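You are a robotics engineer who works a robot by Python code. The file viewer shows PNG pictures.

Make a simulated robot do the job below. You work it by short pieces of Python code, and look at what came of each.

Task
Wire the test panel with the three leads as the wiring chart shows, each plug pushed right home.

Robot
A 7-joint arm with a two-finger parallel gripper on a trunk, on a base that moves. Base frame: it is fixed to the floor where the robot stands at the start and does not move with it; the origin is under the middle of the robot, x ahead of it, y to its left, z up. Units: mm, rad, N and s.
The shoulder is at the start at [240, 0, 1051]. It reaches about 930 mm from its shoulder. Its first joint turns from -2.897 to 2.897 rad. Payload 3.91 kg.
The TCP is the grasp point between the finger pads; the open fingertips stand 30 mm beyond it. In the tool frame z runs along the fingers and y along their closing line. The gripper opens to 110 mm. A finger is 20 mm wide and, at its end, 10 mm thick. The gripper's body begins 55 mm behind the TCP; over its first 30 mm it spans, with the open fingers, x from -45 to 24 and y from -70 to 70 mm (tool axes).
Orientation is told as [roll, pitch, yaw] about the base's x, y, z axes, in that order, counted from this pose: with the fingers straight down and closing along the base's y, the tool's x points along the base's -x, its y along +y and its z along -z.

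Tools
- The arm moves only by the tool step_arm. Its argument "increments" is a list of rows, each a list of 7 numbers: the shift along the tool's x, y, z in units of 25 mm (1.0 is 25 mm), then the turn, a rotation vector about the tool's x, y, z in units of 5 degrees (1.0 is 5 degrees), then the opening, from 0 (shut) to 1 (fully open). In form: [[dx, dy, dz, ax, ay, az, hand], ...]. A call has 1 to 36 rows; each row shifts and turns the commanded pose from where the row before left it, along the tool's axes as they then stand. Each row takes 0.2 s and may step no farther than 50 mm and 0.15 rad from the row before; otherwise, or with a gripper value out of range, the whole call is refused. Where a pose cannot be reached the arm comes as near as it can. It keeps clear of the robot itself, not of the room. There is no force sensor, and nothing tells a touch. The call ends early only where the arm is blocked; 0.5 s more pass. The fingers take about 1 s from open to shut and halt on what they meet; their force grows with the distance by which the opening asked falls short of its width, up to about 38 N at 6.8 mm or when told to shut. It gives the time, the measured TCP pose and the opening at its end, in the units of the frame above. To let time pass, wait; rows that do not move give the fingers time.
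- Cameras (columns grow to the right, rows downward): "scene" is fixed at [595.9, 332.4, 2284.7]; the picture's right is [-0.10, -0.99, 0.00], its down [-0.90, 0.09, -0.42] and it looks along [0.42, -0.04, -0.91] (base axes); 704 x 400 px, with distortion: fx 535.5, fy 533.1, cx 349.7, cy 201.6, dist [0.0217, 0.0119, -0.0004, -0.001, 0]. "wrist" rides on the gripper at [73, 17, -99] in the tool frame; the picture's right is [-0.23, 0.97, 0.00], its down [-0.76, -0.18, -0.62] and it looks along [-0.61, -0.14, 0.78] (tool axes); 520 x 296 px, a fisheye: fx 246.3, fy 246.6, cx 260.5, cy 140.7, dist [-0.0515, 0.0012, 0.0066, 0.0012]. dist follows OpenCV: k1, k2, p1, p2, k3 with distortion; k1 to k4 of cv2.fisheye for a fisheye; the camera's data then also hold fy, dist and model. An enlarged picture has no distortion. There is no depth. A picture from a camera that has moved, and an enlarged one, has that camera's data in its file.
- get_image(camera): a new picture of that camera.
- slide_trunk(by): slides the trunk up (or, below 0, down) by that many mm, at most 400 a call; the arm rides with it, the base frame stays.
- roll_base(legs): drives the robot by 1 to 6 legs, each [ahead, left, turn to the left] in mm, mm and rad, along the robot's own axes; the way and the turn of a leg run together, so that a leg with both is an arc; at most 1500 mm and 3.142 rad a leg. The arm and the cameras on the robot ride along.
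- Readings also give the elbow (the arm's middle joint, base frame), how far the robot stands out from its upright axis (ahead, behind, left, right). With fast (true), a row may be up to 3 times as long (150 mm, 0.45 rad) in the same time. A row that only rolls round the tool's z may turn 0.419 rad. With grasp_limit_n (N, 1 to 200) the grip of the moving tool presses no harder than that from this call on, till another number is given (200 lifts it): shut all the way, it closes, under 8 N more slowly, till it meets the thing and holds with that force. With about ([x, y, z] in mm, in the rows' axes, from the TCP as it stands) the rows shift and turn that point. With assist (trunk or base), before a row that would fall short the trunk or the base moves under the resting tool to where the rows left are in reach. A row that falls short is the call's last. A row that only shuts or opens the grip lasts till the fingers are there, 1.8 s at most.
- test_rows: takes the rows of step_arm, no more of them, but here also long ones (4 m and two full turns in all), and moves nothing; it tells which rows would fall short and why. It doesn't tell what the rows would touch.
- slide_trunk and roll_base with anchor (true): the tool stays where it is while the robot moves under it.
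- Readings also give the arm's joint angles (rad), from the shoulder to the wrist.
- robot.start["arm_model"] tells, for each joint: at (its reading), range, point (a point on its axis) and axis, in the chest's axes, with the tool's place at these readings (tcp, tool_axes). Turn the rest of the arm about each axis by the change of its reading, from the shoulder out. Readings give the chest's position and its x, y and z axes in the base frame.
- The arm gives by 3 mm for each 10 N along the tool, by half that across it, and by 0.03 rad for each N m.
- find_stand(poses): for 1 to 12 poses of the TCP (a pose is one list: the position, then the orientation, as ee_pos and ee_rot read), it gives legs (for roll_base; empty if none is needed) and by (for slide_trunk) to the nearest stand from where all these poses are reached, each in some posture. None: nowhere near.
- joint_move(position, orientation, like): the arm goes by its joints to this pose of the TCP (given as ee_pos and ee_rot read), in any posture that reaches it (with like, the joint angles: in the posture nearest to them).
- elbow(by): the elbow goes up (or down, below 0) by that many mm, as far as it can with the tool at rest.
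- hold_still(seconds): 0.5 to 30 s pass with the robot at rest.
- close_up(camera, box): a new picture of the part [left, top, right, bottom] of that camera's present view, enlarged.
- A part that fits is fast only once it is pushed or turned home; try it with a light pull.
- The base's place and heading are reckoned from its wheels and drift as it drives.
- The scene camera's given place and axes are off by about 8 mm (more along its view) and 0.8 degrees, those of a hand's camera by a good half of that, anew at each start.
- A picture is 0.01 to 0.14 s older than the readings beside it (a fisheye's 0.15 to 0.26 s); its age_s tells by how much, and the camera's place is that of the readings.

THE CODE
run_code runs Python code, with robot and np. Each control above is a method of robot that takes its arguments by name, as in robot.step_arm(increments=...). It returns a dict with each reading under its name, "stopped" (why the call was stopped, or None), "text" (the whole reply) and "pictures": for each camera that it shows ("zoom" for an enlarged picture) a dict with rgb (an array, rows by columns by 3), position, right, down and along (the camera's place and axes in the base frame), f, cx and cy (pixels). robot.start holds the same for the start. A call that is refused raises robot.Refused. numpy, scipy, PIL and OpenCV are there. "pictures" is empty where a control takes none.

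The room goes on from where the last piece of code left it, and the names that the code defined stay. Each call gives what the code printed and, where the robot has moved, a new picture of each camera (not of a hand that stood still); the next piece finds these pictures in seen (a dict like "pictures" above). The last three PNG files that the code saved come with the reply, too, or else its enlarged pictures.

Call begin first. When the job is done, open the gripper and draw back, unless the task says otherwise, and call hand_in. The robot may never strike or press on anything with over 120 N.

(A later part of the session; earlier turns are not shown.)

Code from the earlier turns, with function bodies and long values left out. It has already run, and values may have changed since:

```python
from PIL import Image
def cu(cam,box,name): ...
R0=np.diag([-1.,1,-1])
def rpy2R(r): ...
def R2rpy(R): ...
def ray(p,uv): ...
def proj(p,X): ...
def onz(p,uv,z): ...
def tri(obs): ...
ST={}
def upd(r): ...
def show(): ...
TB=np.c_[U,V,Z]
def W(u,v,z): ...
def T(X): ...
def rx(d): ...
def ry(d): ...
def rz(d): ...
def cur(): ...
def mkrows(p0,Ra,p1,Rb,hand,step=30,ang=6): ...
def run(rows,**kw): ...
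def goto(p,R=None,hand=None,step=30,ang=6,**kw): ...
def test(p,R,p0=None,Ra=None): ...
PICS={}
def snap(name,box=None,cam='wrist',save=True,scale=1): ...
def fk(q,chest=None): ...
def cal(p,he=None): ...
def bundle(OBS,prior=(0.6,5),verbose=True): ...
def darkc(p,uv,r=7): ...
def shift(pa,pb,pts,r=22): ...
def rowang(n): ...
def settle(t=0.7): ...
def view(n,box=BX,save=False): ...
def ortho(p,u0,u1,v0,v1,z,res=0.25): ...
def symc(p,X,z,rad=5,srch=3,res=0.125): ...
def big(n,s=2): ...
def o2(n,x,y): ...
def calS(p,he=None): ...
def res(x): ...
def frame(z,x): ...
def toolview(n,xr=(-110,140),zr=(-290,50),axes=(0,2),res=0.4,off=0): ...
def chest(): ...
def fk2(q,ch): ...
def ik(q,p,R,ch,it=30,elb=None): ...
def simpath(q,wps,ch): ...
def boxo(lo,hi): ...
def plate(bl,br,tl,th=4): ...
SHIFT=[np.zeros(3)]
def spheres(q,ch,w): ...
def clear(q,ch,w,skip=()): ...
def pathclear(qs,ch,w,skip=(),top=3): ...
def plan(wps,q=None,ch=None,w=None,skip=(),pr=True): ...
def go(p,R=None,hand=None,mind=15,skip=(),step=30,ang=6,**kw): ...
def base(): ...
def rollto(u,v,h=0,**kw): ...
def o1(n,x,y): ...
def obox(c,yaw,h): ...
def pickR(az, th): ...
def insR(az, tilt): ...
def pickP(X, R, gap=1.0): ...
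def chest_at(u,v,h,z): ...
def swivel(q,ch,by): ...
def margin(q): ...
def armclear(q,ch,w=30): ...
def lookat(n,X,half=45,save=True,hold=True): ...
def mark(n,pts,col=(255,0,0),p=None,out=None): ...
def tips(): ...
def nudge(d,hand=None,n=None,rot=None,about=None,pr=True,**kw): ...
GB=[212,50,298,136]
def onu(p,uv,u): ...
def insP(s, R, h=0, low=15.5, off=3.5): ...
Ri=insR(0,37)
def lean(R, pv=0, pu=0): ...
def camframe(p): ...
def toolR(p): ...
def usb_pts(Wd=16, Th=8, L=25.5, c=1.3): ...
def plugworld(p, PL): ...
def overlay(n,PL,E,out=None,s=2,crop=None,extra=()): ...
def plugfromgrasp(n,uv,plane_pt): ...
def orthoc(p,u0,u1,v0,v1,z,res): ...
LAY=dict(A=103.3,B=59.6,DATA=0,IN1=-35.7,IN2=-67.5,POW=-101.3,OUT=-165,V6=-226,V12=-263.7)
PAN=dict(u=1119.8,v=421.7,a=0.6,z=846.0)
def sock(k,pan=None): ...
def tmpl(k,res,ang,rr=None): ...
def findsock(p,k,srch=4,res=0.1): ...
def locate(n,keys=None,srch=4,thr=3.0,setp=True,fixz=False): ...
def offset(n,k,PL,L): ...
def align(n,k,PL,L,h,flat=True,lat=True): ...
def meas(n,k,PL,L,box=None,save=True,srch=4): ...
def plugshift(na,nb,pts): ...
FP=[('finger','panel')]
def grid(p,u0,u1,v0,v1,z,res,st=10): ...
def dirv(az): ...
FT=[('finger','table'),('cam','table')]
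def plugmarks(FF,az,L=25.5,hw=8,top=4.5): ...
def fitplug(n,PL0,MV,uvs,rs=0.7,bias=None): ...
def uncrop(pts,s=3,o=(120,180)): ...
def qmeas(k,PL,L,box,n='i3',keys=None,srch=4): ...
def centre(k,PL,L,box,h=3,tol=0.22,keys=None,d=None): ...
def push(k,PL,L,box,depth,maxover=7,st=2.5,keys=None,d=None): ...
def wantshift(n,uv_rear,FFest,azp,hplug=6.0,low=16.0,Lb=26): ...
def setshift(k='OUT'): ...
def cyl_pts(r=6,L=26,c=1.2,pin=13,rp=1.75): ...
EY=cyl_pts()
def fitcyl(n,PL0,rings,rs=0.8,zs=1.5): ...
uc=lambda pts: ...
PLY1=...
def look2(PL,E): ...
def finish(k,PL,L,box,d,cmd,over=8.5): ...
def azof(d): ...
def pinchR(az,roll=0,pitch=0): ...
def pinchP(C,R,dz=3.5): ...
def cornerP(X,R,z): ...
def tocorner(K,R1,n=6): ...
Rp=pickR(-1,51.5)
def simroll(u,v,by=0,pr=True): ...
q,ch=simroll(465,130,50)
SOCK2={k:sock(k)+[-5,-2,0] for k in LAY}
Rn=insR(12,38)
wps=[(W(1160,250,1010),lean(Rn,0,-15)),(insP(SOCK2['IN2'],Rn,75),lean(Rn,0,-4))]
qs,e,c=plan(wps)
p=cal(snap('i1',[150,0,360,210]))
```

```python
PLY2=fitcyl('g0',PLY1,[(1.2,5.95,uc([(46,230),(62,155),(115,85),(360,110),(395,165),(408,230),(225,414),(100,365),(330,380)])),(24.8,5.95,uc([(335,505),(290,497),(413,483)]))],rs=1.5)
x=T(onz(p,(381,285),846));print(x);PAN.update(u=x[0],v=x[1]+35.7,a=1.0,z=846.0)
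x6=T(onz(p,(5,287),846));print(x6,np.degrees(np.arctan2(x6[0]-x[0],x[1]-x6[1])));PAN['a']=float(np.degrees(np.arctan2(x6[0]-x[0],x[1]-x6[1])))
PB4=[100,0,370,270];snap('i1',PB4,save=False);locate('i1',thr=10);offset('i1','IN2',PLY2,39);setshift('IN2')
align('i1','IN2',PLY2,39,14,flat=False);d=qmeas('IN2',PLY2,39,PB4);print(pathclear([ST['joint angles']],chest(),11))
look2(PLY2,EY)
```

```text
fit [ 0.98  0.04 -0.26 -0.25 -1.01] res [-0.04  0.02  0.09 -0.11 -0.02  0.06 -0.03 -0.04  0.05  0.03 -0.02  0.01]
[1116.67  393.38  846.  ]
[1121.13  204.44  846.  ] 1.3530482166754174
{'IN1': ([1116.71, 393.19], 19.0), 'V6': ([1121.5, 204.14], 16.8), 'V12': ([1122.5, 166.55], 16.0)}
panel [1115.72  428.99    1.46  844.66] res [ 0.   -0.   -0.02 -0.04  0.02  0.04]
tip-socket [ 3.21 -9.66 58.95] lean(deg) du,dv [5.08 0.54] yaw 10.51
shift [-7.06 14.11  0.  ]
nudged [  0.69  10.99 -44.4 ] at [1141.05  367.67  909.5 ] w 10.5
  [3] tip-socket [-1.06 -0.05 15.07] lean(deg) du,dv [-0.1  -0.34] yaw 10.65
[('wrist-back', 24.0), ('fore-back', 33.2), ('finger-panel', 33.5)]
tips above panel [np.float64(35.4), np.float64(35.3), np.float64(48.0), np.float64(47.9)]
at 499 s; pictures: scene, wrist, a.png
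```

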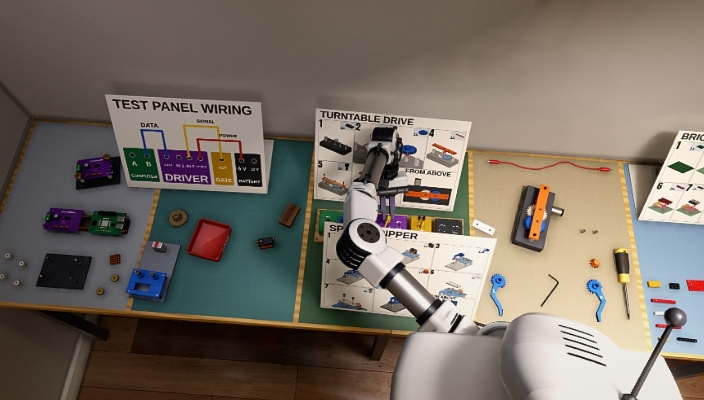

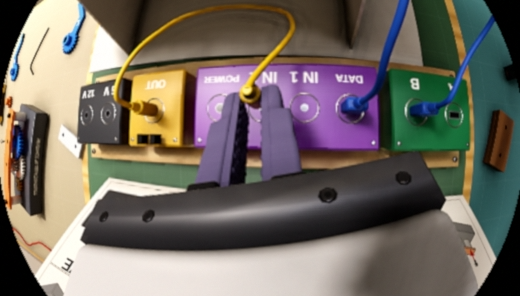

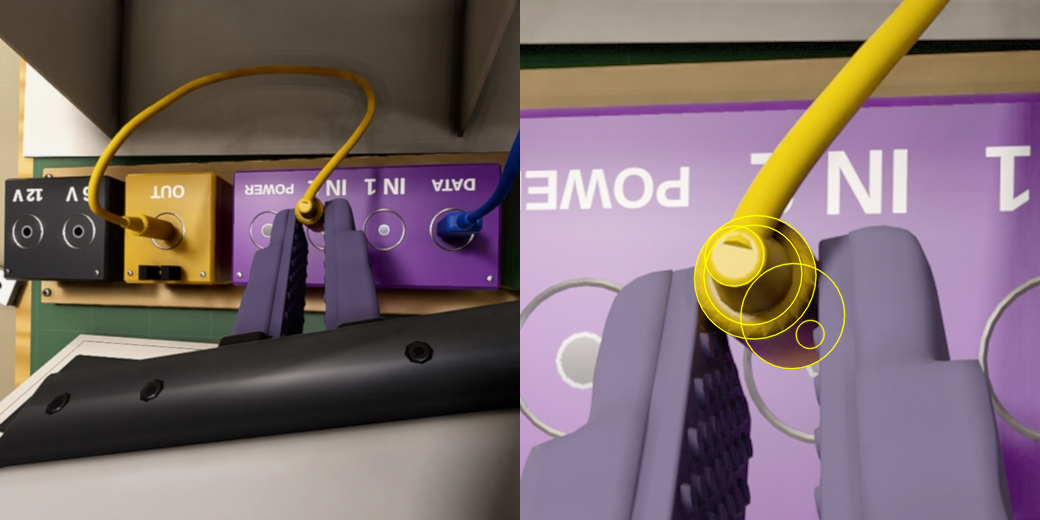

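```python
d=centre('IN2',PLY2,39,PB4,d=d,tol=0.55)
if np.abs(d[:2]).max()<0.8: d,cmd=push('IN2',PLY2,39,PB4,12.5,maxover=5.2,d=d)
look2(PLY2,EY)
```

```text
[3] tip-socket [ 0.09 -0.66  1.88] lean(deg) du,dv [-0.14 -0.24] yaw 10.62
  [3] tip-socket [ 0.05 -0.59  3.49] lean(deg) du,dv [-0.16 -0.34] yaw 10.64
  [3] tip-socket [ 0.02 -0.61  2.59] lean(deg) du,dv [-0.25 -0.26] yaw 10.61
  [3] tip-socket [-0.08  0.45  2.5 ] lean(deg) du,dv [-0.11 -0.32] yaw 10.61
cmd -0.0  [3] tip-socket [-0.07  0.47  0.65] lean(deg) du,dv [-0.15 -0.22] yaw 10.63
cmd -2.5  [3] tip-socket [-0.09  0.07 -1.74] lean(deg) du,dv [-0.16 -0.26] yaw 10.58
cmd -5.0  [3] tip-socket [-0.06  0.08 -3.18] lean(deg) du,dv [-0.2  -0.35] yaw 10.6
cmd -7.5  [3] tip-socket [ 0.02  0.07 -5.05] lean(deg) du,dv [-0.28 -0.24] yaw 10.55
cmd -10.0  [3] tip-socket [ 0.02  0.01 -7.07] lean(deg) du,dv [-0.35 -0.24] yaw 10.52
cmd -12.5  [3] tip-socket [ 0.09  0.04 -8.15] lean(deg) du,dv [-0.69 -0.28] yaw 10.51
cmd -15.0  [3] tip-socket [ -0.02  -0.04 -11.05] lean(deg) du,dv [-0.49 -0.19] yaw 10.49
cmd -17.5  [3] tip-socket [  0.    -0.09 -13.38] lean(deg) du,dv [-0.56 -0.2 ] yaw 10.47
tips above panel [np.float64(6.4), np.float64(6.4), np.float64(19.1), np.float64(19.1)]
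at 514 s; pictures: scene, wrist, a.png
```

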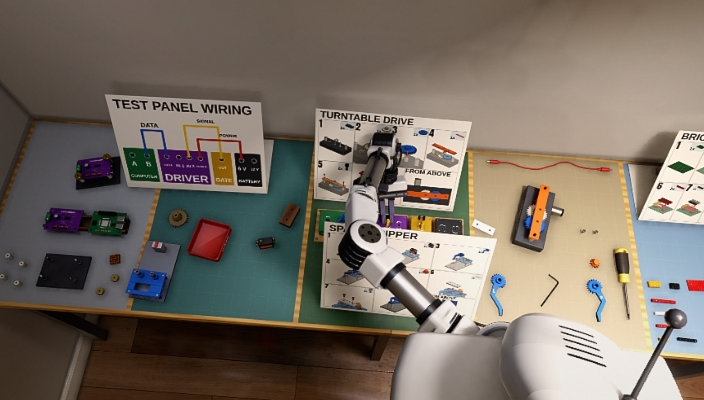

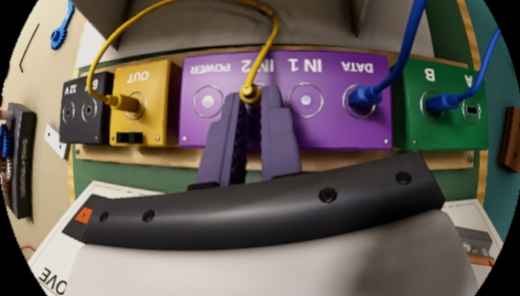

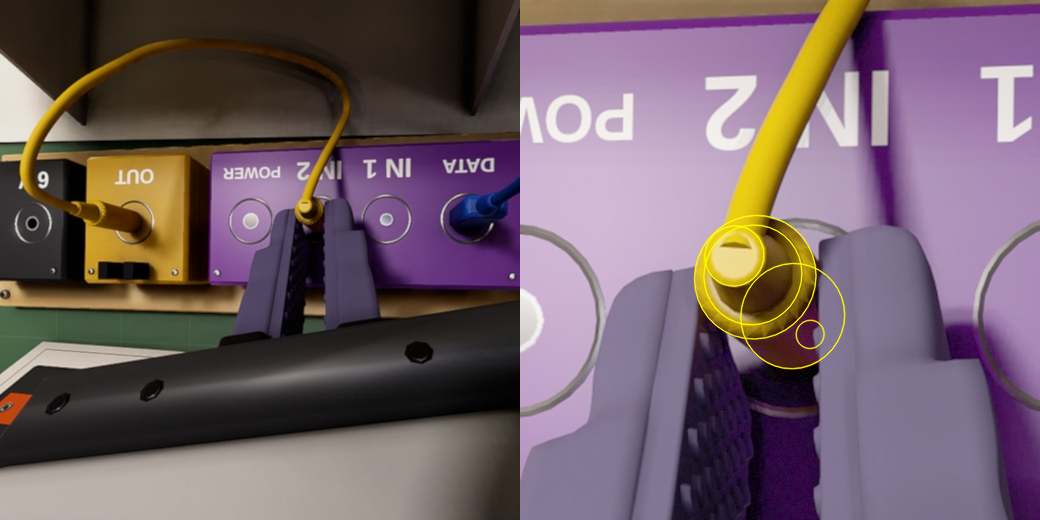

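```python
d=finish('IN2',PLY2,39,PB4,d,cmd)
nudge([0,0,0],hand=0.2)
P,R=cur();go(P+W(12,2,60),R,mind=4,step=10,skip=FP)
go(W(1170,340,1040),lean(Ri,0,-20),step=20)
go(W(1150,300,1130),TB@R0,step=25,hand=0.6);settle();snap('j2',[120,0,400,280]);show()
```

```text
cmd -19.7  [3] tip-socket [ -0.02  -0.05 -12.99] lean(deg) du,dv [-0.71 -0.08] yaw 10.49
cmd -21.5  [2] tip-socket [  0.11  -0.2  -13.02] lean(deg) du,dv [-0.84 -0.13] yaw 10.48
tips above panel [np.float64(5.6), np.float64(5.6)]
pull  [3] tip-socket [  0.05  -0.13 -12.99] lean(deg) du,dv [-0.1  -0.16] yaw 10.56
nudged [ 0.12 -1.81  0.5 ] at [1142.33  365.05  881.3 ] w 21.4
at [1154.34  368.92  942.9 ] err [0.01 1.86 1.6 ] ang [0.09 0.   0.04] w 21.4
   clear [('wrist-back', 9.5), ('fore-back', 18.5)] dq 0.03
at [1168.64  340.48 1039.1 ] err [-1.36  0.48 -0.9 ] ang [-0.05  0.03 -0.16] w 21.4
   clear [('wrist-back', 30.7), ('fore-back', 39.3)] dq 0.00
at [1150.84  300.04 1128.7 ] err [ 0.84  0.04 -1.3 ] ang [0.01 0.06 0.29] w 65.6
   clear [('motor-back', 110.5), ('finger-back', 123.2)] dq 0.18
{'time_s': 524.1, 'ee_pos': [1185.7, 93.3, 1128.9], 'ee_rot': [0.0, 0.001, -0.171], 'gripper_width': 65.6, 'joint angles': [-1.286, 1.941, 1.396, 1.798, -1.972, -1.649, -0.557], 'elbow': [898.5, 307.9, 1292.2], 'robot x, y, heading': [480.5, 62.7, -0.173], 'trunk travel left (down, up)': [-672.0, 10.0], 'stands out': [737.0, 340.0, 386.0, 340.0]}
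at 524 s; pictures: scene, wrist, j2.png
```

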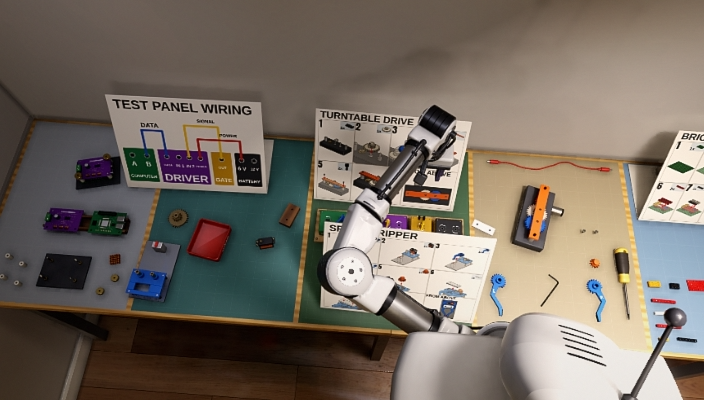

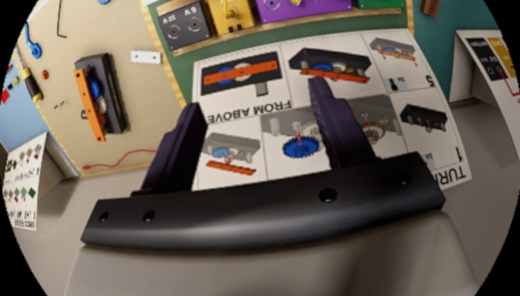

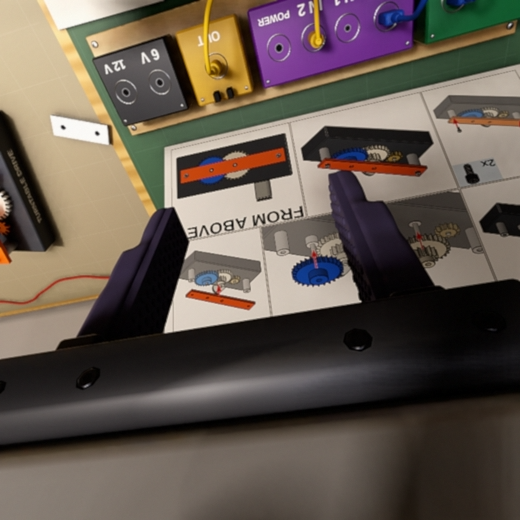

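```python
go(W(1150,250,1150),TB@R0)
rollto(470,-310)
SHIFT[0]=np.zeros(3)
Xr=W(1380,-323,806)
go(W(1290,-250,1000),TB@rz(-30)@R0,hand=0.9);lookat('r1',Xr,43);snap('r1b',[120,0,400,280])
go(W(1325,-280,920),TB@rz(-90)@R0,hand=0.9,mind=12);lookat('r2',Xr,43);show()
```

```text
at [1150.21  252.8  1151.7 ] err [0.21 2.8  1.7 ] ang [-0.05  0.07 -0.06] w 65.6
   clear [('finger-front', 127.2), ('body-front', 160.8)] dq 0.03
base [ 476.79 -301.68    0.02]
at [1293.36 -247.77 1001.6 ] err [3.36 2.23 1.6 ] ang [-0.04  0.04  0.21] w 98.7
   clear [('motor-wall', 71.5), ('wrist-wall', 73.9)] dq 0.01
at [1322.28 -281.32  919.7 ] err [-2.72 -1.32 -0.3 ] ang [ 0.14  0.15 -0.3 ] w 98.7
   clear [('body-wall', 26.0), ('finger-wall', 28.5)] dq 0.01
{'time_s': 534.7, 'ee_pos': [1252.5, -508.4, 919.8], 'ee_rot': [-0.003, 0.0, -1.749], 'gripper_width': 98.7, 'joint angles': [-0.672, 1.573, 1.669, 1.34, -1.593, -1.48, 0.927], 'elbow': [980.8, -272.1, 1158.3], 'robot x, y, heading': [416.7, -380.0, -0.154], 'trunk travel left (down, up)': [-673.0, 10.0], 'stands out': [911.0, 340.0, 340.0, 340.0]}
at 535 s; pictures: scene, wrist, r1.png, r1b.png, r2.png
```

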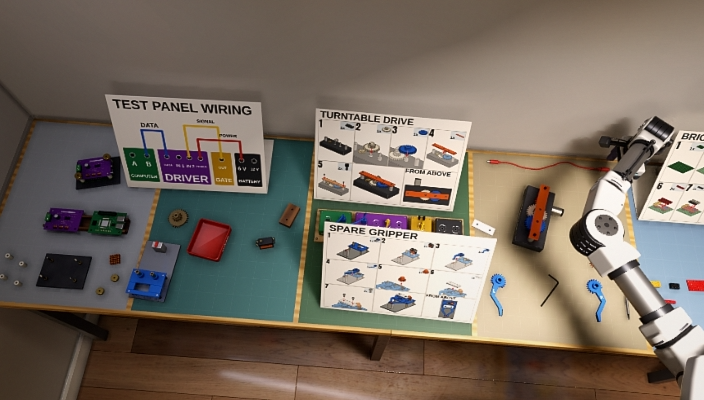

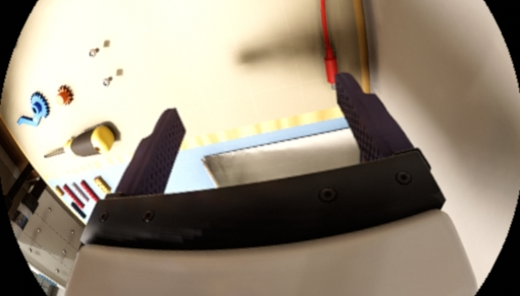

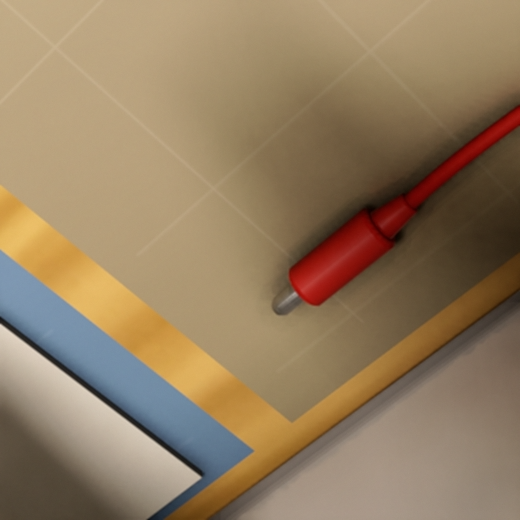

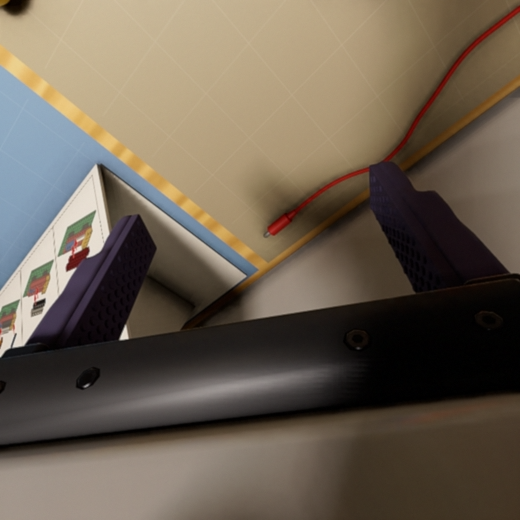

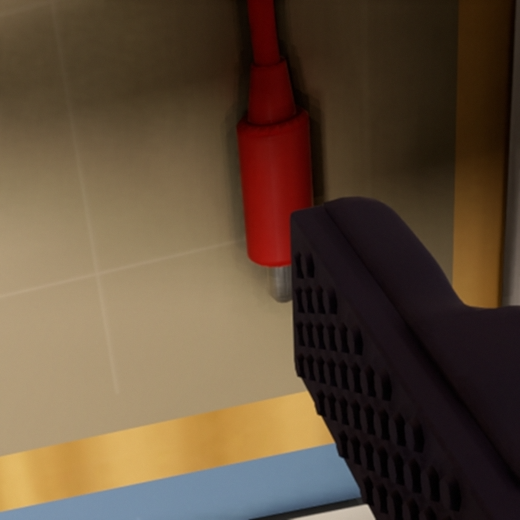

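```python
Xs={}
for n,o in dict(tip=[o1('r1',275,311),o1('r2',283,300)],boot=[o1('r1',409,203),o1('r2',268,66)],g1=[o1('r1',215,188),o1('r2',99,273)]).items():
    X,e=tri(o);Xs[n]=T(X);print(n,T(X),np.round(e,1))
print('edge',T(onz(cal(PICS['r2']),(502,200),801)),T(onz(cal(PICS['r1']),(400,372),801)),T(onz(cal(PICS['r1b']),(519,90),801)),'brick',T(onz(cal(PICS['r1b']),(100,164),805)))
Image.fromarray(np.vstack([grid(cal(PICS[n]),1365,1400,-355,-285,806.5,0.1) for n in('r1','r2')])).save('a.png')
```

```text
tip [1388.68 -326.74  808.84] [1.1 1.1]
boot [1387.18 -283.33  809.84] [0.7 0.7]
g1 [1356.75 -317.01  801.88] [0.8 0.8]
edge [1429.07 -318.74  801.  ] [1429.8  -320.25  801.  ] [1427.12  -81.8   801.  ] brick [1230.42 -385.84  805.  ]
at 535 s; pictures: a.png
```

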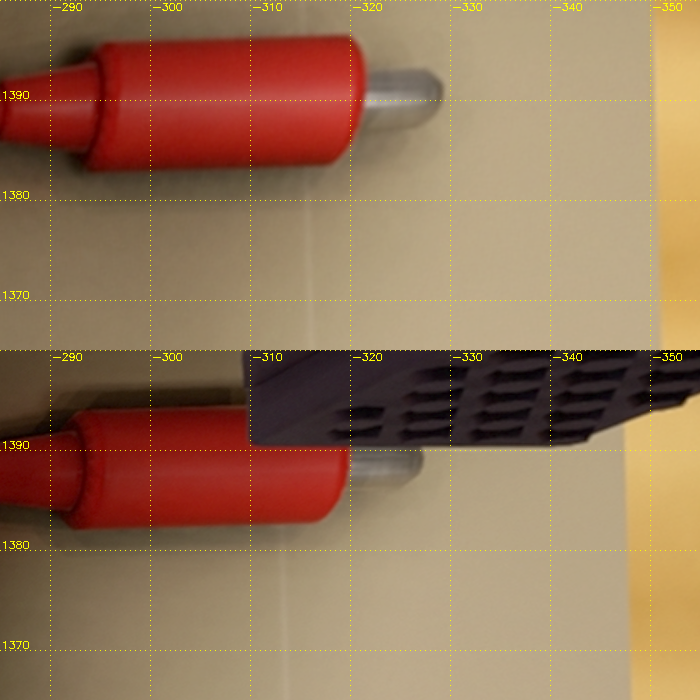

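```python
SHIFT[0]=np.array([8.,16,0]);TZ=800.5
Rp=pickR(-86,53);Pp=pickP(W(1351,-300,0),Rp,1.0)
wps=[(W(1325,-270,960),TB@rz(-88)@R0),(Pp+W(-10,0,110),Rp),(Pp+[0,0,15],Rp)];qs,e,c=plan(wps+[(Pp,Rp)],w=95,skip=FT)
go(*wps[0],hand=0.87,mind=12);go(*wps[1],mind=12);go(*wps[2],step=12,mind=9,skip=FT);show()
lookat('r3',W(1385,-300,812),50);mark('r3',[W(1388.5,-318.5,806.5),W(1387.7,-292.5,806.5)]+tips())
```

```text
plan err 0.0 q [-0.72  1.12  1.34  0.89 -2.01 -1.34  1.54] limit margin 0.48 j 6 elbow [ 981.74 -103.24 1009.25] [('body-wall', 11.8), ('finger-wall', 16.4), ('wrist-turnbar', 34.9), ('motor-wall', 37.1)]
at [1325.57 -270.08  961.3 ] err [ 0.57 -0.08  1.3 ] ang [ 0.14 -0.25 -0.18] w 95.9
   clear [('body-wall', 33.3), ('finger-wall', 36.4)] dq 0.03
at [1340.   -282.13  935.3 ] err [ 0.25 -0.03 -2.24] ang [ 0.04  0.34 -0.06] w 95.9
   clear [('body-wall', 21.8), ('finger-wall', 25.9)] dq 0.01
at [1348.   -281.42  839.9 ] err [-1.75  0.68 -2.64] ang [-0.02 -0.24  0.09] w 95.9
   clear [('body-wall', 11.8), ('finger-wall', 15.9)] dq 0.03
{'time_s': 541.3, 'ee_pos': [1277.9, -513.1, 839.9], 'ee_rot': [0.007, -0.925, -1.681], 'gripper_width': 95.9, 'joint angles': [-0.733, 1.105, 1.304, 0.935, -1.97, -1.354, 1.508], 'elbow': [945.4, -270.2, 1010.1], 'robot x, y, heading': [416.7, -380.0, -0.154], 'trunk travel left (down, up)': [-676.0, 6.0], 'stands out': [934.0, 340.0, 340.0, 340.0]}
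at 542 s; pictures: scene, wrist, r3.png
```

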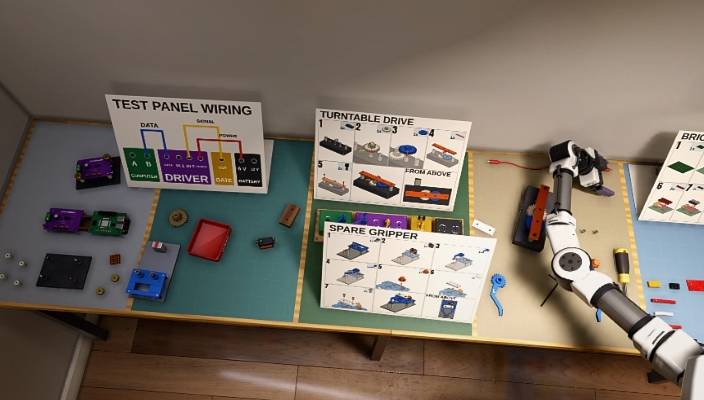

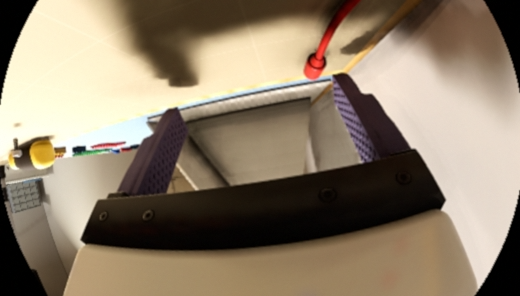

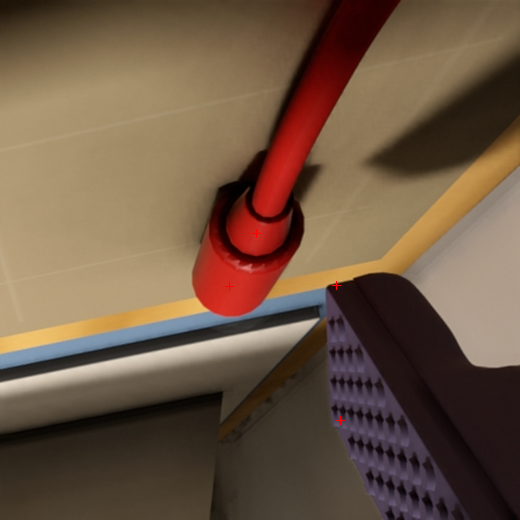

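```python
FF=np.array([1388.5,-318.5,806]);sh=wantshift('r3',(257,224),FF,-88)
nudge([1.5,0,0]);nudge([0,0,sh[2]+1.0])
for h in np.arange(0.8,0.19,-0.1): nudge([0,0,0],hand=float(h),n=2,pr=False)
settle();snap('r4',[190,30,320,160],save=False);overlay('r4',PLY1,EY,s=1);show()
```

```text
rear [1388.01 -292.5   805.42] shift [ 40.3   -1.68 -12.97]
nudged [ 2.02 -1.06  1.5 ] at [1350.03 -282.58  841.3 ] w 95.9
nudged [ -0.33   0.14 -10.8 ] at [1349.7  -282.44  830.5 ] w 95.9
{'time_s': 551.3, 'ee_pos': [1279.5, -514.4, 830.5], 'ee_rot': [0.005, -0.926, -1.681], 'gripper_width': 21.8, 'joint angles': [-0.712, 1.096, 1.295, 0.895, -1.967, -1.356, 1.536], 'elbow': [944.5, -274.4, 1005.1], 'robot x, y, heading': [416.7, -380.0, -0.154], 'trunk travel left (down, up)': [-676.0, 6.0], 'stands out': [928.0, 340.0, 340.0, 340.0]}
at 551 s; pictures: scene, wrist, r4.png
```

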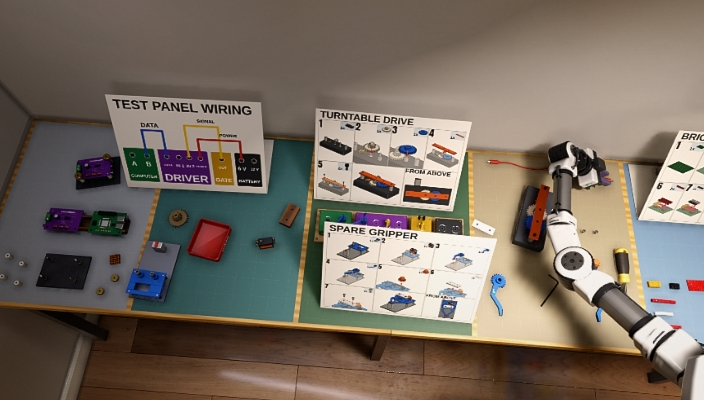

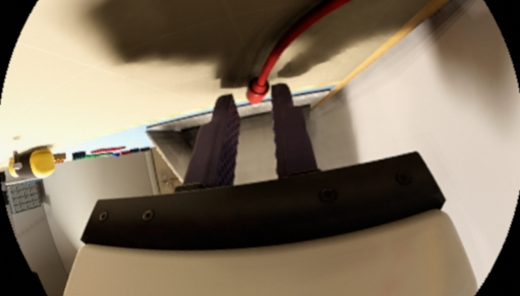

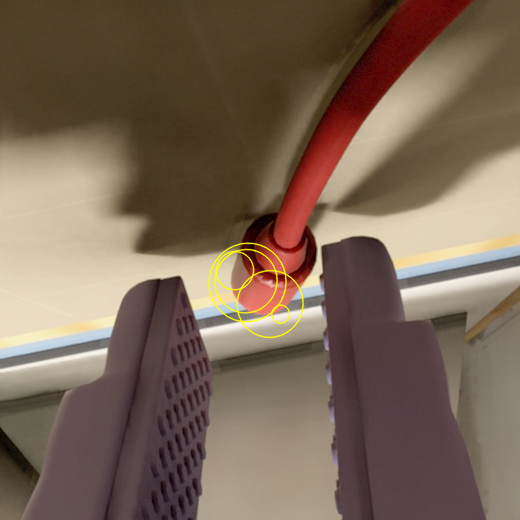

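```python
nudge([0,-2,-3.8]);settle();snap('r4',GB,save=False)
for h in (0.16,0.13): nudge([0,0,0],hand=h,n=2,pr=False)
nudge([0,0,0],hand=0.0);settle();snap('rg',GB,save=False)
Image.fromarray(np.hstack([overlay('r4',PLY1,EY,'',s=1),overlay('rg',PLY1,EY,'',s=1)])).save('a.png');print(ST['gripper_width'],[T(x) for x in tips()[2:]])
```

```text
nudged [ 0.82 -1.78 -5.2 ] at [1350.63 -284.21  825.3 ] w 21.8
nudged [ 0.   0.  -0.1] at [1350.63 -284.21  825.3 ] w 10.1
10.1 [array([1346.9 , -302.39,  799.21]), array([1356.97, -301.7 ,  799.24])]
at 556 s; pictures: scene, wrist, a.png
```

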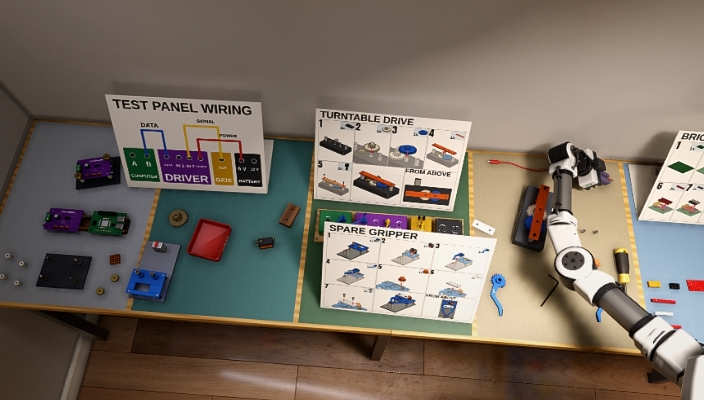

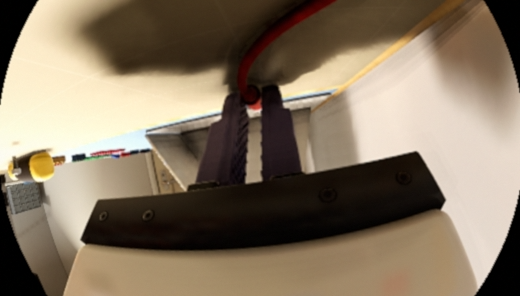

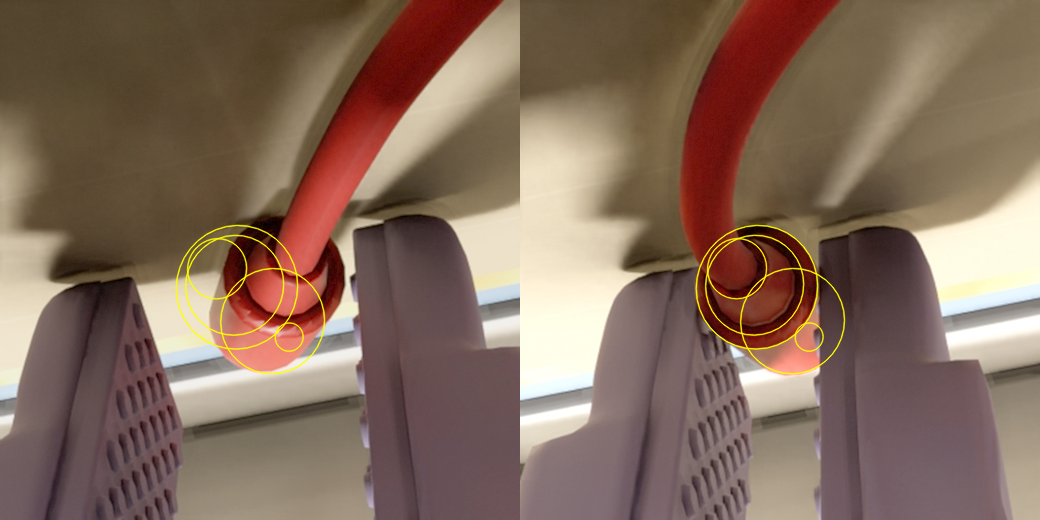

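```python
nudge([-4,0,30])
Rc=pickR(-90,53)
wps=[(W(1335,-260,960),Rp),(W(1325,-190,1090),Rc),(W(1305,-170,1200),Rc),(W(1275,-170,1295),Rc),(W(1170,-170,1305),Rc)]
plan(wps,skip=FT)
for w_ in wps: go(*w_,step=15,mind=10)
settle(1.5);snap('r5',GB,save=False);overlay('r5',PLY1,EY,s=1);show()
```

```text
nudged [-4.19  0.17 31.  ] at [1346.43 -284.04  856.3 ] w 10.1
plan err 0.0 q [-1.15  1.65  0.91  1.37 -2.44 -1.81  0.92] limit margin 0.11 j 6 elbow [ 883.44   20.14 1209.27] [('body-wall', 14.4), ('motor-wall', 39.7), ('cam-wall', 46.5), ('wrist-wall', 49.8)]
at [1336.84 -259.23  959.1 ] err [ 1.84  0.77 -0.9 ] ang [-0.48  0.33  0.09] w 10.1
   clear [('body-wall', 14.4), ('finger-table', 31.8)] dq 0.02
at [1323.42 -190.62 1092.9 ] err [-1.58 -0.62  2.9 ] ang [ 0.2  -0.21 -0.01] w 10.1
   clear [('body-wall', 26.1), ('motor-wall', 51.3)] dq 0.03
at [1303.64 -169.05 1197.6 ] err [-1.36  0.95 -2.4 ] ang [ 0.2  -0.21 -0.01] w 10.1
   clear [('body-wall', 36.1), ('wrist-wall', 58.0)] dq 0.06
at [1275.42 -170.31 1295.4 ] err [ 0.42 -0.31  0.4 ] ang [-0.32 -0.19  0.14] w 10.1
   clear [('body-wall', 54.7), ('wrist-wall', 74.8)] dq 0.05
at [1170.19 -170.85 1305.4 ] err [ 0.19 -0.85  0.4 ] ang [-0.    0.32 -0.31] w 10.1
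   clear [('body-wall', 83.1), ('wrist-wall', 100.3)] dq 0.02
{'time_s': 569.7, 'ee_pos': [1122.0, -373.1, 1305.3], 'ee_rot': [-0.009, -0.926, -1.745], 'gripper_width': 10.1, 'joint angles': [-1.093, 1.588, 0.822, 1.37, -2.37, -1.862, 0.857], 'elbow': [887.0, -143.5, 1189.9], 'robot x, y, heading': [416.7, -380.0, -0.154], 'trunk travel left (down, up)': [-677.0, 5.0], 'stands out': [754.0, 340.0, 378.0, 340.0]}
at 570 s; pictures: scene, wrist, r5.png
```

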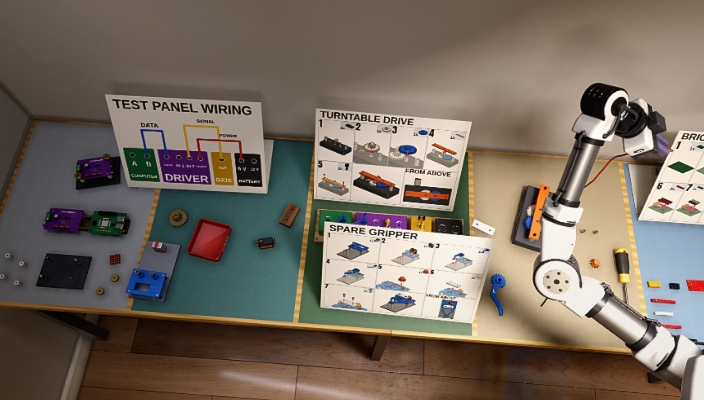

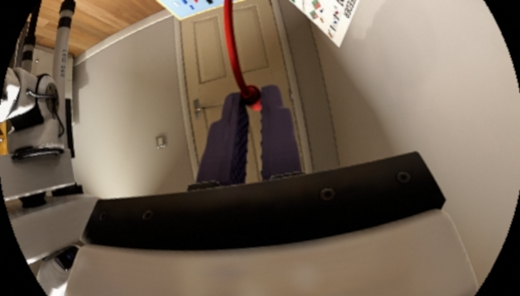

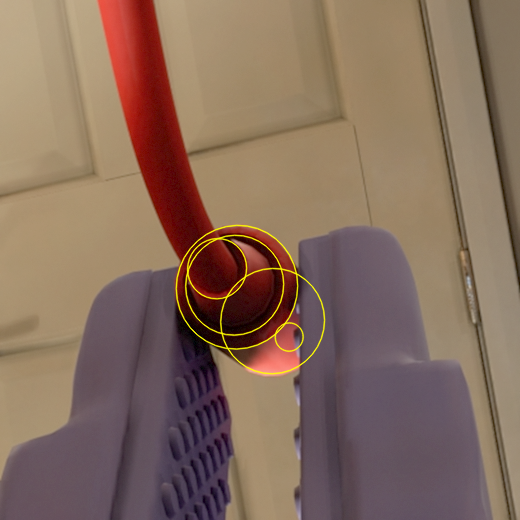

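```python
rollto(470,-20)
SHIFT[0]=np.array([0.,12,0])
R1=lean(Ri,-8,-25)
wps=[(W(1150,-30,1300),Rc),(W(1130,-10,1195),R1)]
qs,e,c=plan(wps)
S6=np.array([1125,200,846.])
for a_ in (12,0,-20,-35):
    Rn=insR(a_,37);plan([(W(1105,-10,1070),R1),(W(1120,100,1000),lean(Rn,-8,-15)),(insP(S6,Rn,50),lean(Rn,0,-3)),(insP(S6,Rn,0,16,5),Rn)],q=qs[-1],skip=FP)
for w_ in wps: go(*w_,step=12,ang=4)
settle(2);show();snap('r8',[130,0,400,270]);snap('s3',[430,120,610,320],cam='scene');
```

```text
base [468.4  -19.79  -0.01]
plan err 0.0 q [-0.98  2.16  1.43  1.74 -2.24 -1.83 -0.84] limit margin 0.0 j 2 elbow [ 905.57  204.6  1367.17] [('elbow-front', 76.7), ('fore-front', 108.4), ('upper-front', 135.1), ('finger-front', 172.6)]
plan err 0.0 q [-1.02  1.62  1.97  1.27 -2.   -1.8  -0.41] limit margin 0.0 j 2 elbow [ 928.3   268.36 1166.75] [('wrist-back', 15.9), ('fore-front', 18.2), ('motor-back', 22.0), ('fore-back', 25.1)]
plan err 0.0 q [-0.99  1.64  1.99  1.32 -1.93 -1.81 -0.27] limit margin 0.0 j 2 elbow [ 937.17  261.29 1172.87] [('wrist-back', 11.6), ('fore-back', 21.9), ('neck-back', 23.6), ('fore-front', 25.7)]
plan err 0.0 q [-0.96  1.68  2.02  1.44 -1.8  -1.79 -0.07] limit margin 0.0 j 2 elbow [ 944.69  254.24 1185.91] [('wrist-back', 16.1), ('motor-back', 21.3), ('fore-back', 29.5), ('neck-back', 30.3)]
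plan err 0.0 q [-0.95  1.72  2.04  1.55 -1.69 -1.76  0.07] limit margin 0.0 j 2 elbow [ 945.34  252.37 1197.87] [('motor-back', 24.4), ('body-back', 29.2), ('wrist-back', 32.3), ('fore-front', 42.3)]
at [1149.44  -26.75 1298.5 ] err [-0.56  3.25 -1.5 ] ang [-0.3   0.3   0.01] w 10.1
   clear [('elbow-front', 76.7), ('fore-front', 108.4)] dq 0.01
at [1129.56  -12.62 1195.1 ] err [-0.44 -2.62  0.1 ] ang [ 0.19 -0.4  -0.08] w 10.1
   clear [('elbow-front', 74.3), ('fore-front', 106.0)] dq 0.08
{'time_s': 586.7, 'ee_pos': [1110.0, -210.3, 1195.2], 'ee_rot': [0.147, 0.201, -0.147], 'gripper_width': 10.1, 'joint angles': [-0.953, 2.084, 1.367, 1.747, -2.183, -1.899, -0.904], 'elbow': [940.8, 47.3, 1342.4], 'robot x, y, heading': [457.7, -101.2, -0.179], 'trunk travel left (down, up)': [-676.0, 6.0], 'stands out': [758.0, 340.0, 340.0, 340.0]}
at 587 s; pictures: scene, wrist, r8.png, s3.png
```

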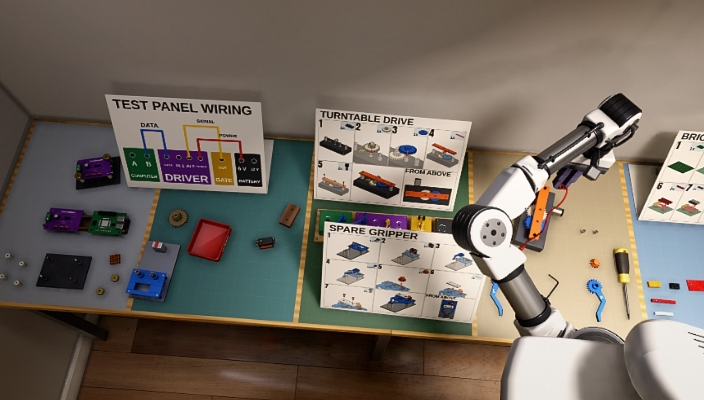

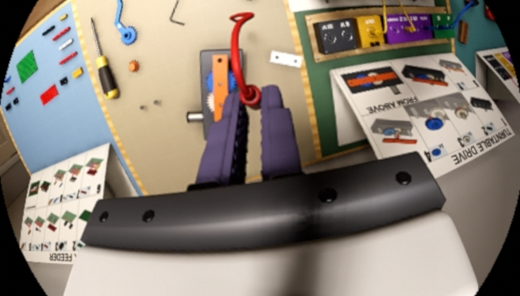

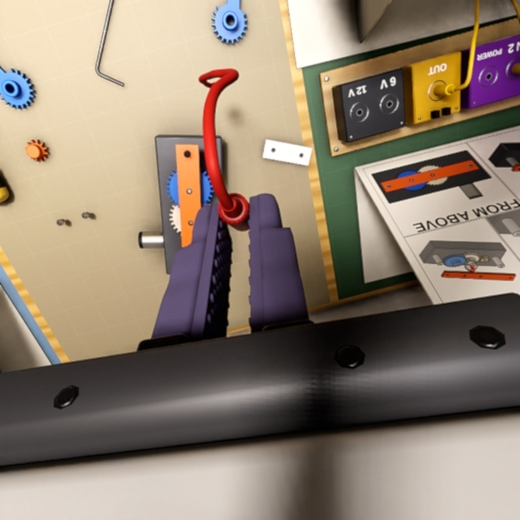

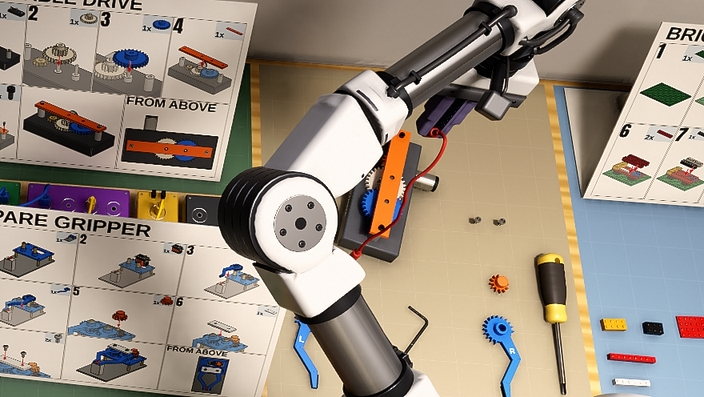

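```python
p=cal(PICS['r8']);x=T(onz(p,(390,104),846));x2=T(onz(p,(489,77),846));print(x,x2)
PAN.update(a=float(np.degrees(np.arctan2(x[0]-x2[0],x2[1]-x[1]))),z=846.0);PAN.update(u=x[0]-np.sin(np.radians(PAN['a']))*225.9,v=x[1]+225.9)
lookat('r9',W(*sock('OUT')),70,save=False,hold=False);locate('r9',thr=9);setshift('V6')
ps=calS(PICS['s3']);ps=dict(ps,position=ps['position']+TB@SHIFT[0])
for z in (850,870,890,910): print(T(onz(ps,(353,256),z)),T(onz(p,(213,80),z)))
print('claw',T(onz(p,(230,22),812)),'turn',T(onz(p,(223,137),825)),T(onz(p,(156,136),825)),'foot',T(onz(p,(297,69),802)))
```

```text
[1121.94  205.8   846.  ] [1118.94  330.13  846.  ]
{'POW': ([1117.83, 329.32], 14.3), 'V6': ([1121.44, 204.96], 17.2), 'V12': ([1122.55, 167.17], 16.8)}
panel [1114.95  431.06    1.66  845.3 ] res [-0.01 -0.01 -0.01 -0.01  0.01  0.03]
shift [-3.47 16.26  0.  ]
[1075.21  -11.93  850.  ] [1051.71    0.73  850.  ]
[1067.56   -5.34  870.  ] [1052.92    0.24  870.  ]
[1059.91    1.24  890.  ] [1054.13   -0.25  890.  ]
[1052.26    7.82  910.  ] [1055.34   -0.74  910.  ]
claw [996.37  36.13 812.  ] turn [1114.55   -2.67  825.  ] [1094.76  -84.03  825.  ] foot [1059.23  108.47  802.  ]
at 587 s; pictures: 778_zoom.png
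```

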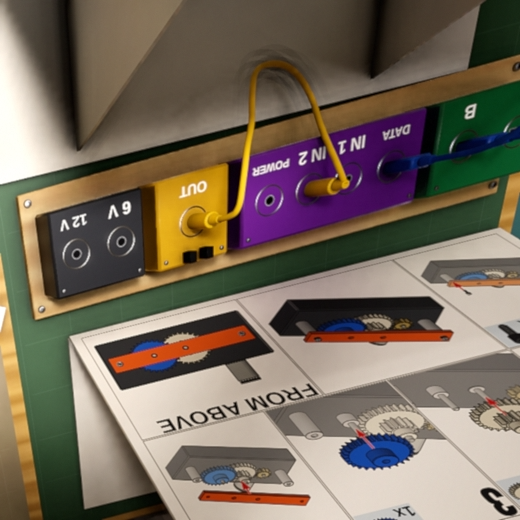

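```python
go(W(1156,-4,1135),R1,step=8);settle(1.5)
go(W(1156,-4,1112),R1,step=5)
go(W(1130,-4,1102),R1,step=5)
go(W(1105,-4,1062),R1,step=5);settle(1);snap('y8',[130,0,370,240],save=False)
Rn=insR(-30,37)
go(W(1112,65,1005),lean(insR(-12,37),-10,-18),step=8,ang=2);settle(.6)
go(W(1132,150,970),lean(Rn,-8,-10),step=8,ang=2)
go(insP(sock('V6'),Rn,55,16,5),lean(Rn,0,-3),step=8,ang=2);settle(1)
snap('g0',GB,save=False);p=cal(snap('i1',[130,0,400,270],save=False))
Image.fromarray(np.hstack([PICS['y8']['rgb'],PICS['i1']['rgb']])).save('b.png')
Image.fromarray(np.hstack([overlay('g0',PLY1,EY,'',3,(160,200,330,400)),overlay('g0',PLY1,[],'',3,(160,200,330,400))])).save('a.png');show()
```

```text
at [1158.69   -4.49 1137.6 ] err [ 2.69 -0.49  2.6 ] ang [0.17 0.24 0.05] w 10.1
   clear [('wrist-wall', 158.1), ('finger-front', 164.4)] dq 0.02
at [1154.34   -1.2  1109.8 ] err [-1.66  2.8  -2.2 ] ang [-0.43 -0.36  0.1 ] w 10.1
   clear [('wrist-wall', 155.5), ('finger-front', 159.6)] dq 0.01
at [1131.74   -4.92 1104.7 ] err [ 1.74 -0.92  2.7 ] ang [0.36 0.04 0.01] w 10.1
   clear [('finger-front', 138.5), ('body-front', 157.9)] dq 0.01
at [1102.91   -3.85 1060.1 ] err [-2.09  0.15 -1.9 ] ang [-0.25  0.13  0.19] w 10.1
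   clear [('body-front', 116.2), ('finger-front', 123.6)] dq 0.01
at [1112.61   64.41 1004.3 ] err [ 0.61 -0.59 -0.7 ] ang [ 0.22  0.37 -0.17] w 10.1
   clear [('cam-front', 91.0), ('body-front', 103.0)] dq 0.01
at [1131.18  150.18  971.4 ] err [-0.82  0.18  1.4 ] ang [-0.   -0.2  -0.28] w 10.1
   clear [('cam-front', 84.5), ('motor-back', 90.0)] dq 0.01
at [1140.79  194.35  932.4 ] err [ 1.07 -0.39 -1.85] ang [ 0.04 -0.12 -0.01] w 10.1
   clear [('motor-back', 55.2), ('finger-panel', 57.8)] dq 0.05
{'time_s': 607.2, 'ee_pos': [1157.2, -8.7, 932.6], 'ee_rot': [0.036, 0.598, -0.681], 'gripper_width': 10.1, 'joint angles': [-1.016, 1.785, 1.95, 1.597, -1.754, -1.794, 0.012], 'elbow': [956.7, 95.3, 1227.5], 'robot x, y, heading': [457.7, -101.2, -0.179], 'trunk travel left (down, up)': [-676.0, 6.0], 'stands out': [829.0, 340.0, 360.0, 340.0]}
at 607 s; pictures: scene, wrist, b.png, a.png
```

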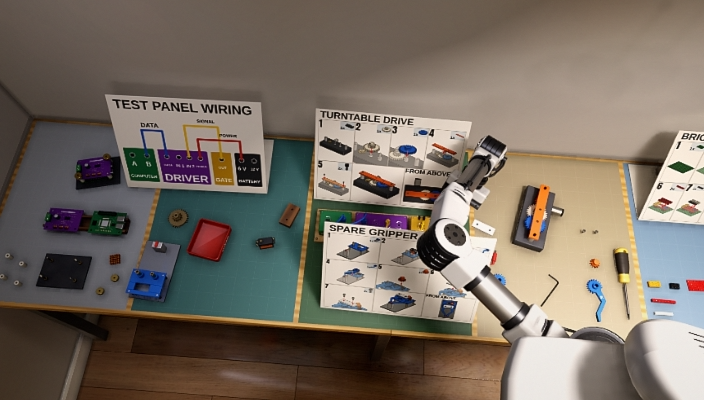

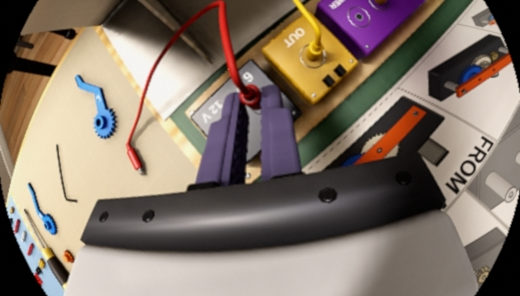

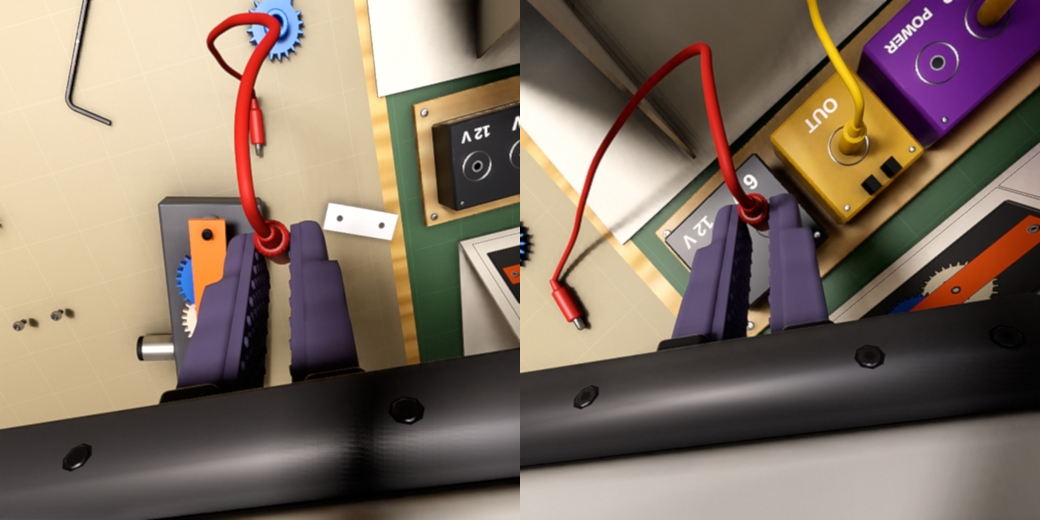

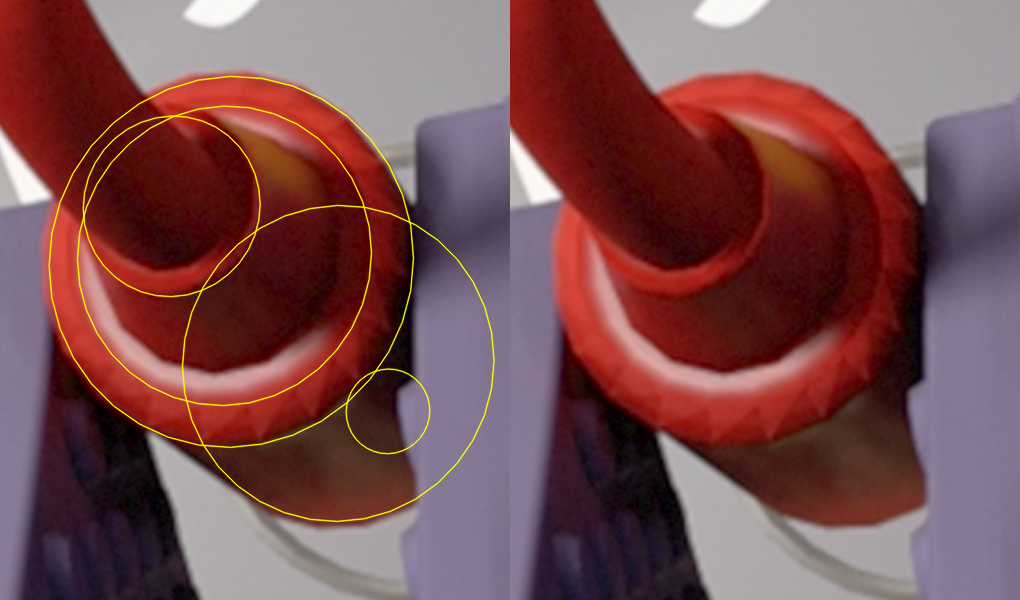

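```python
PLR1=fitcyl('g0',PLY1,[(1.2,5.95,uc([(42,255),(175,82),(235,72),(325,98),(380,155),(407,250),(228,444),(100,393),(328,408)])),(24.8,5.95,uc([(335,528),(285,519),(413,505)]))],rs=1.0)
ER=cyl_pts(pin=9,rp=2.75)
Rn=insR(8,37);go(insP(sock('V6'),Rn,50,16,5),lean(Rn,0,-1),step=8,ang=3)
PB5=[150,0,410,260]
settle();snap('i1',PB5,save=False);locate('i1',thr=10);offset('i1','V6',PLR1,35);setshift('V6')
align('i1','V6',PLR1,35,14,flat=False);d=qmeas('V6',PLR1,35,PB5);print(pathclear([ST['joint angles']],chest(),11))
look2(PLR1,ER)
```

```text
fit [-0.05  0.04 -1.18 -0.05 -0.85] res [ 0.06 -0.03  0.01  0.05  0.01 -0.02  0.04 -0.04 -0.    0.03 -0.01  0.  ]
at [1142.93  208.03  929.4 ] err [ 0.59 -0.15  0.15] ang [-0.03  0.55  0.5 ] w 10.1
   clear [('wrist-back', 42.0), ('motor-back', 49.8)] dq 0.07
{'POW': ([1115.69, 328.71], 24.9)}
panel [1112.73  429.96    1.66  845.3 ] res [0. 0.]
tip-socket [ 2.64 -0.41 39.68] lean(deg) du,dv [2.27 0.03] yaw 6.41
shift [-5.69 15.15  0.  ]
nudged [ -0.96   1.96 -25.7 ] at [1141.87  209.98  903.8 ] w 10.1
  [2] tip-socket [-0.43  0.72 13.68] lean(deg) du,dv [ 0.49 -0.12] yaw 6.36
[('wrist-back', 21.6), ('finger-panel', 26.7), ('fore-back', 30.4)]
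tips above panel [np.float64(29.2), np.float64(29.2), np.float64(41.6), np.float64(41.6)]
at 615 s; pictures: scene, wrist, a.png
```

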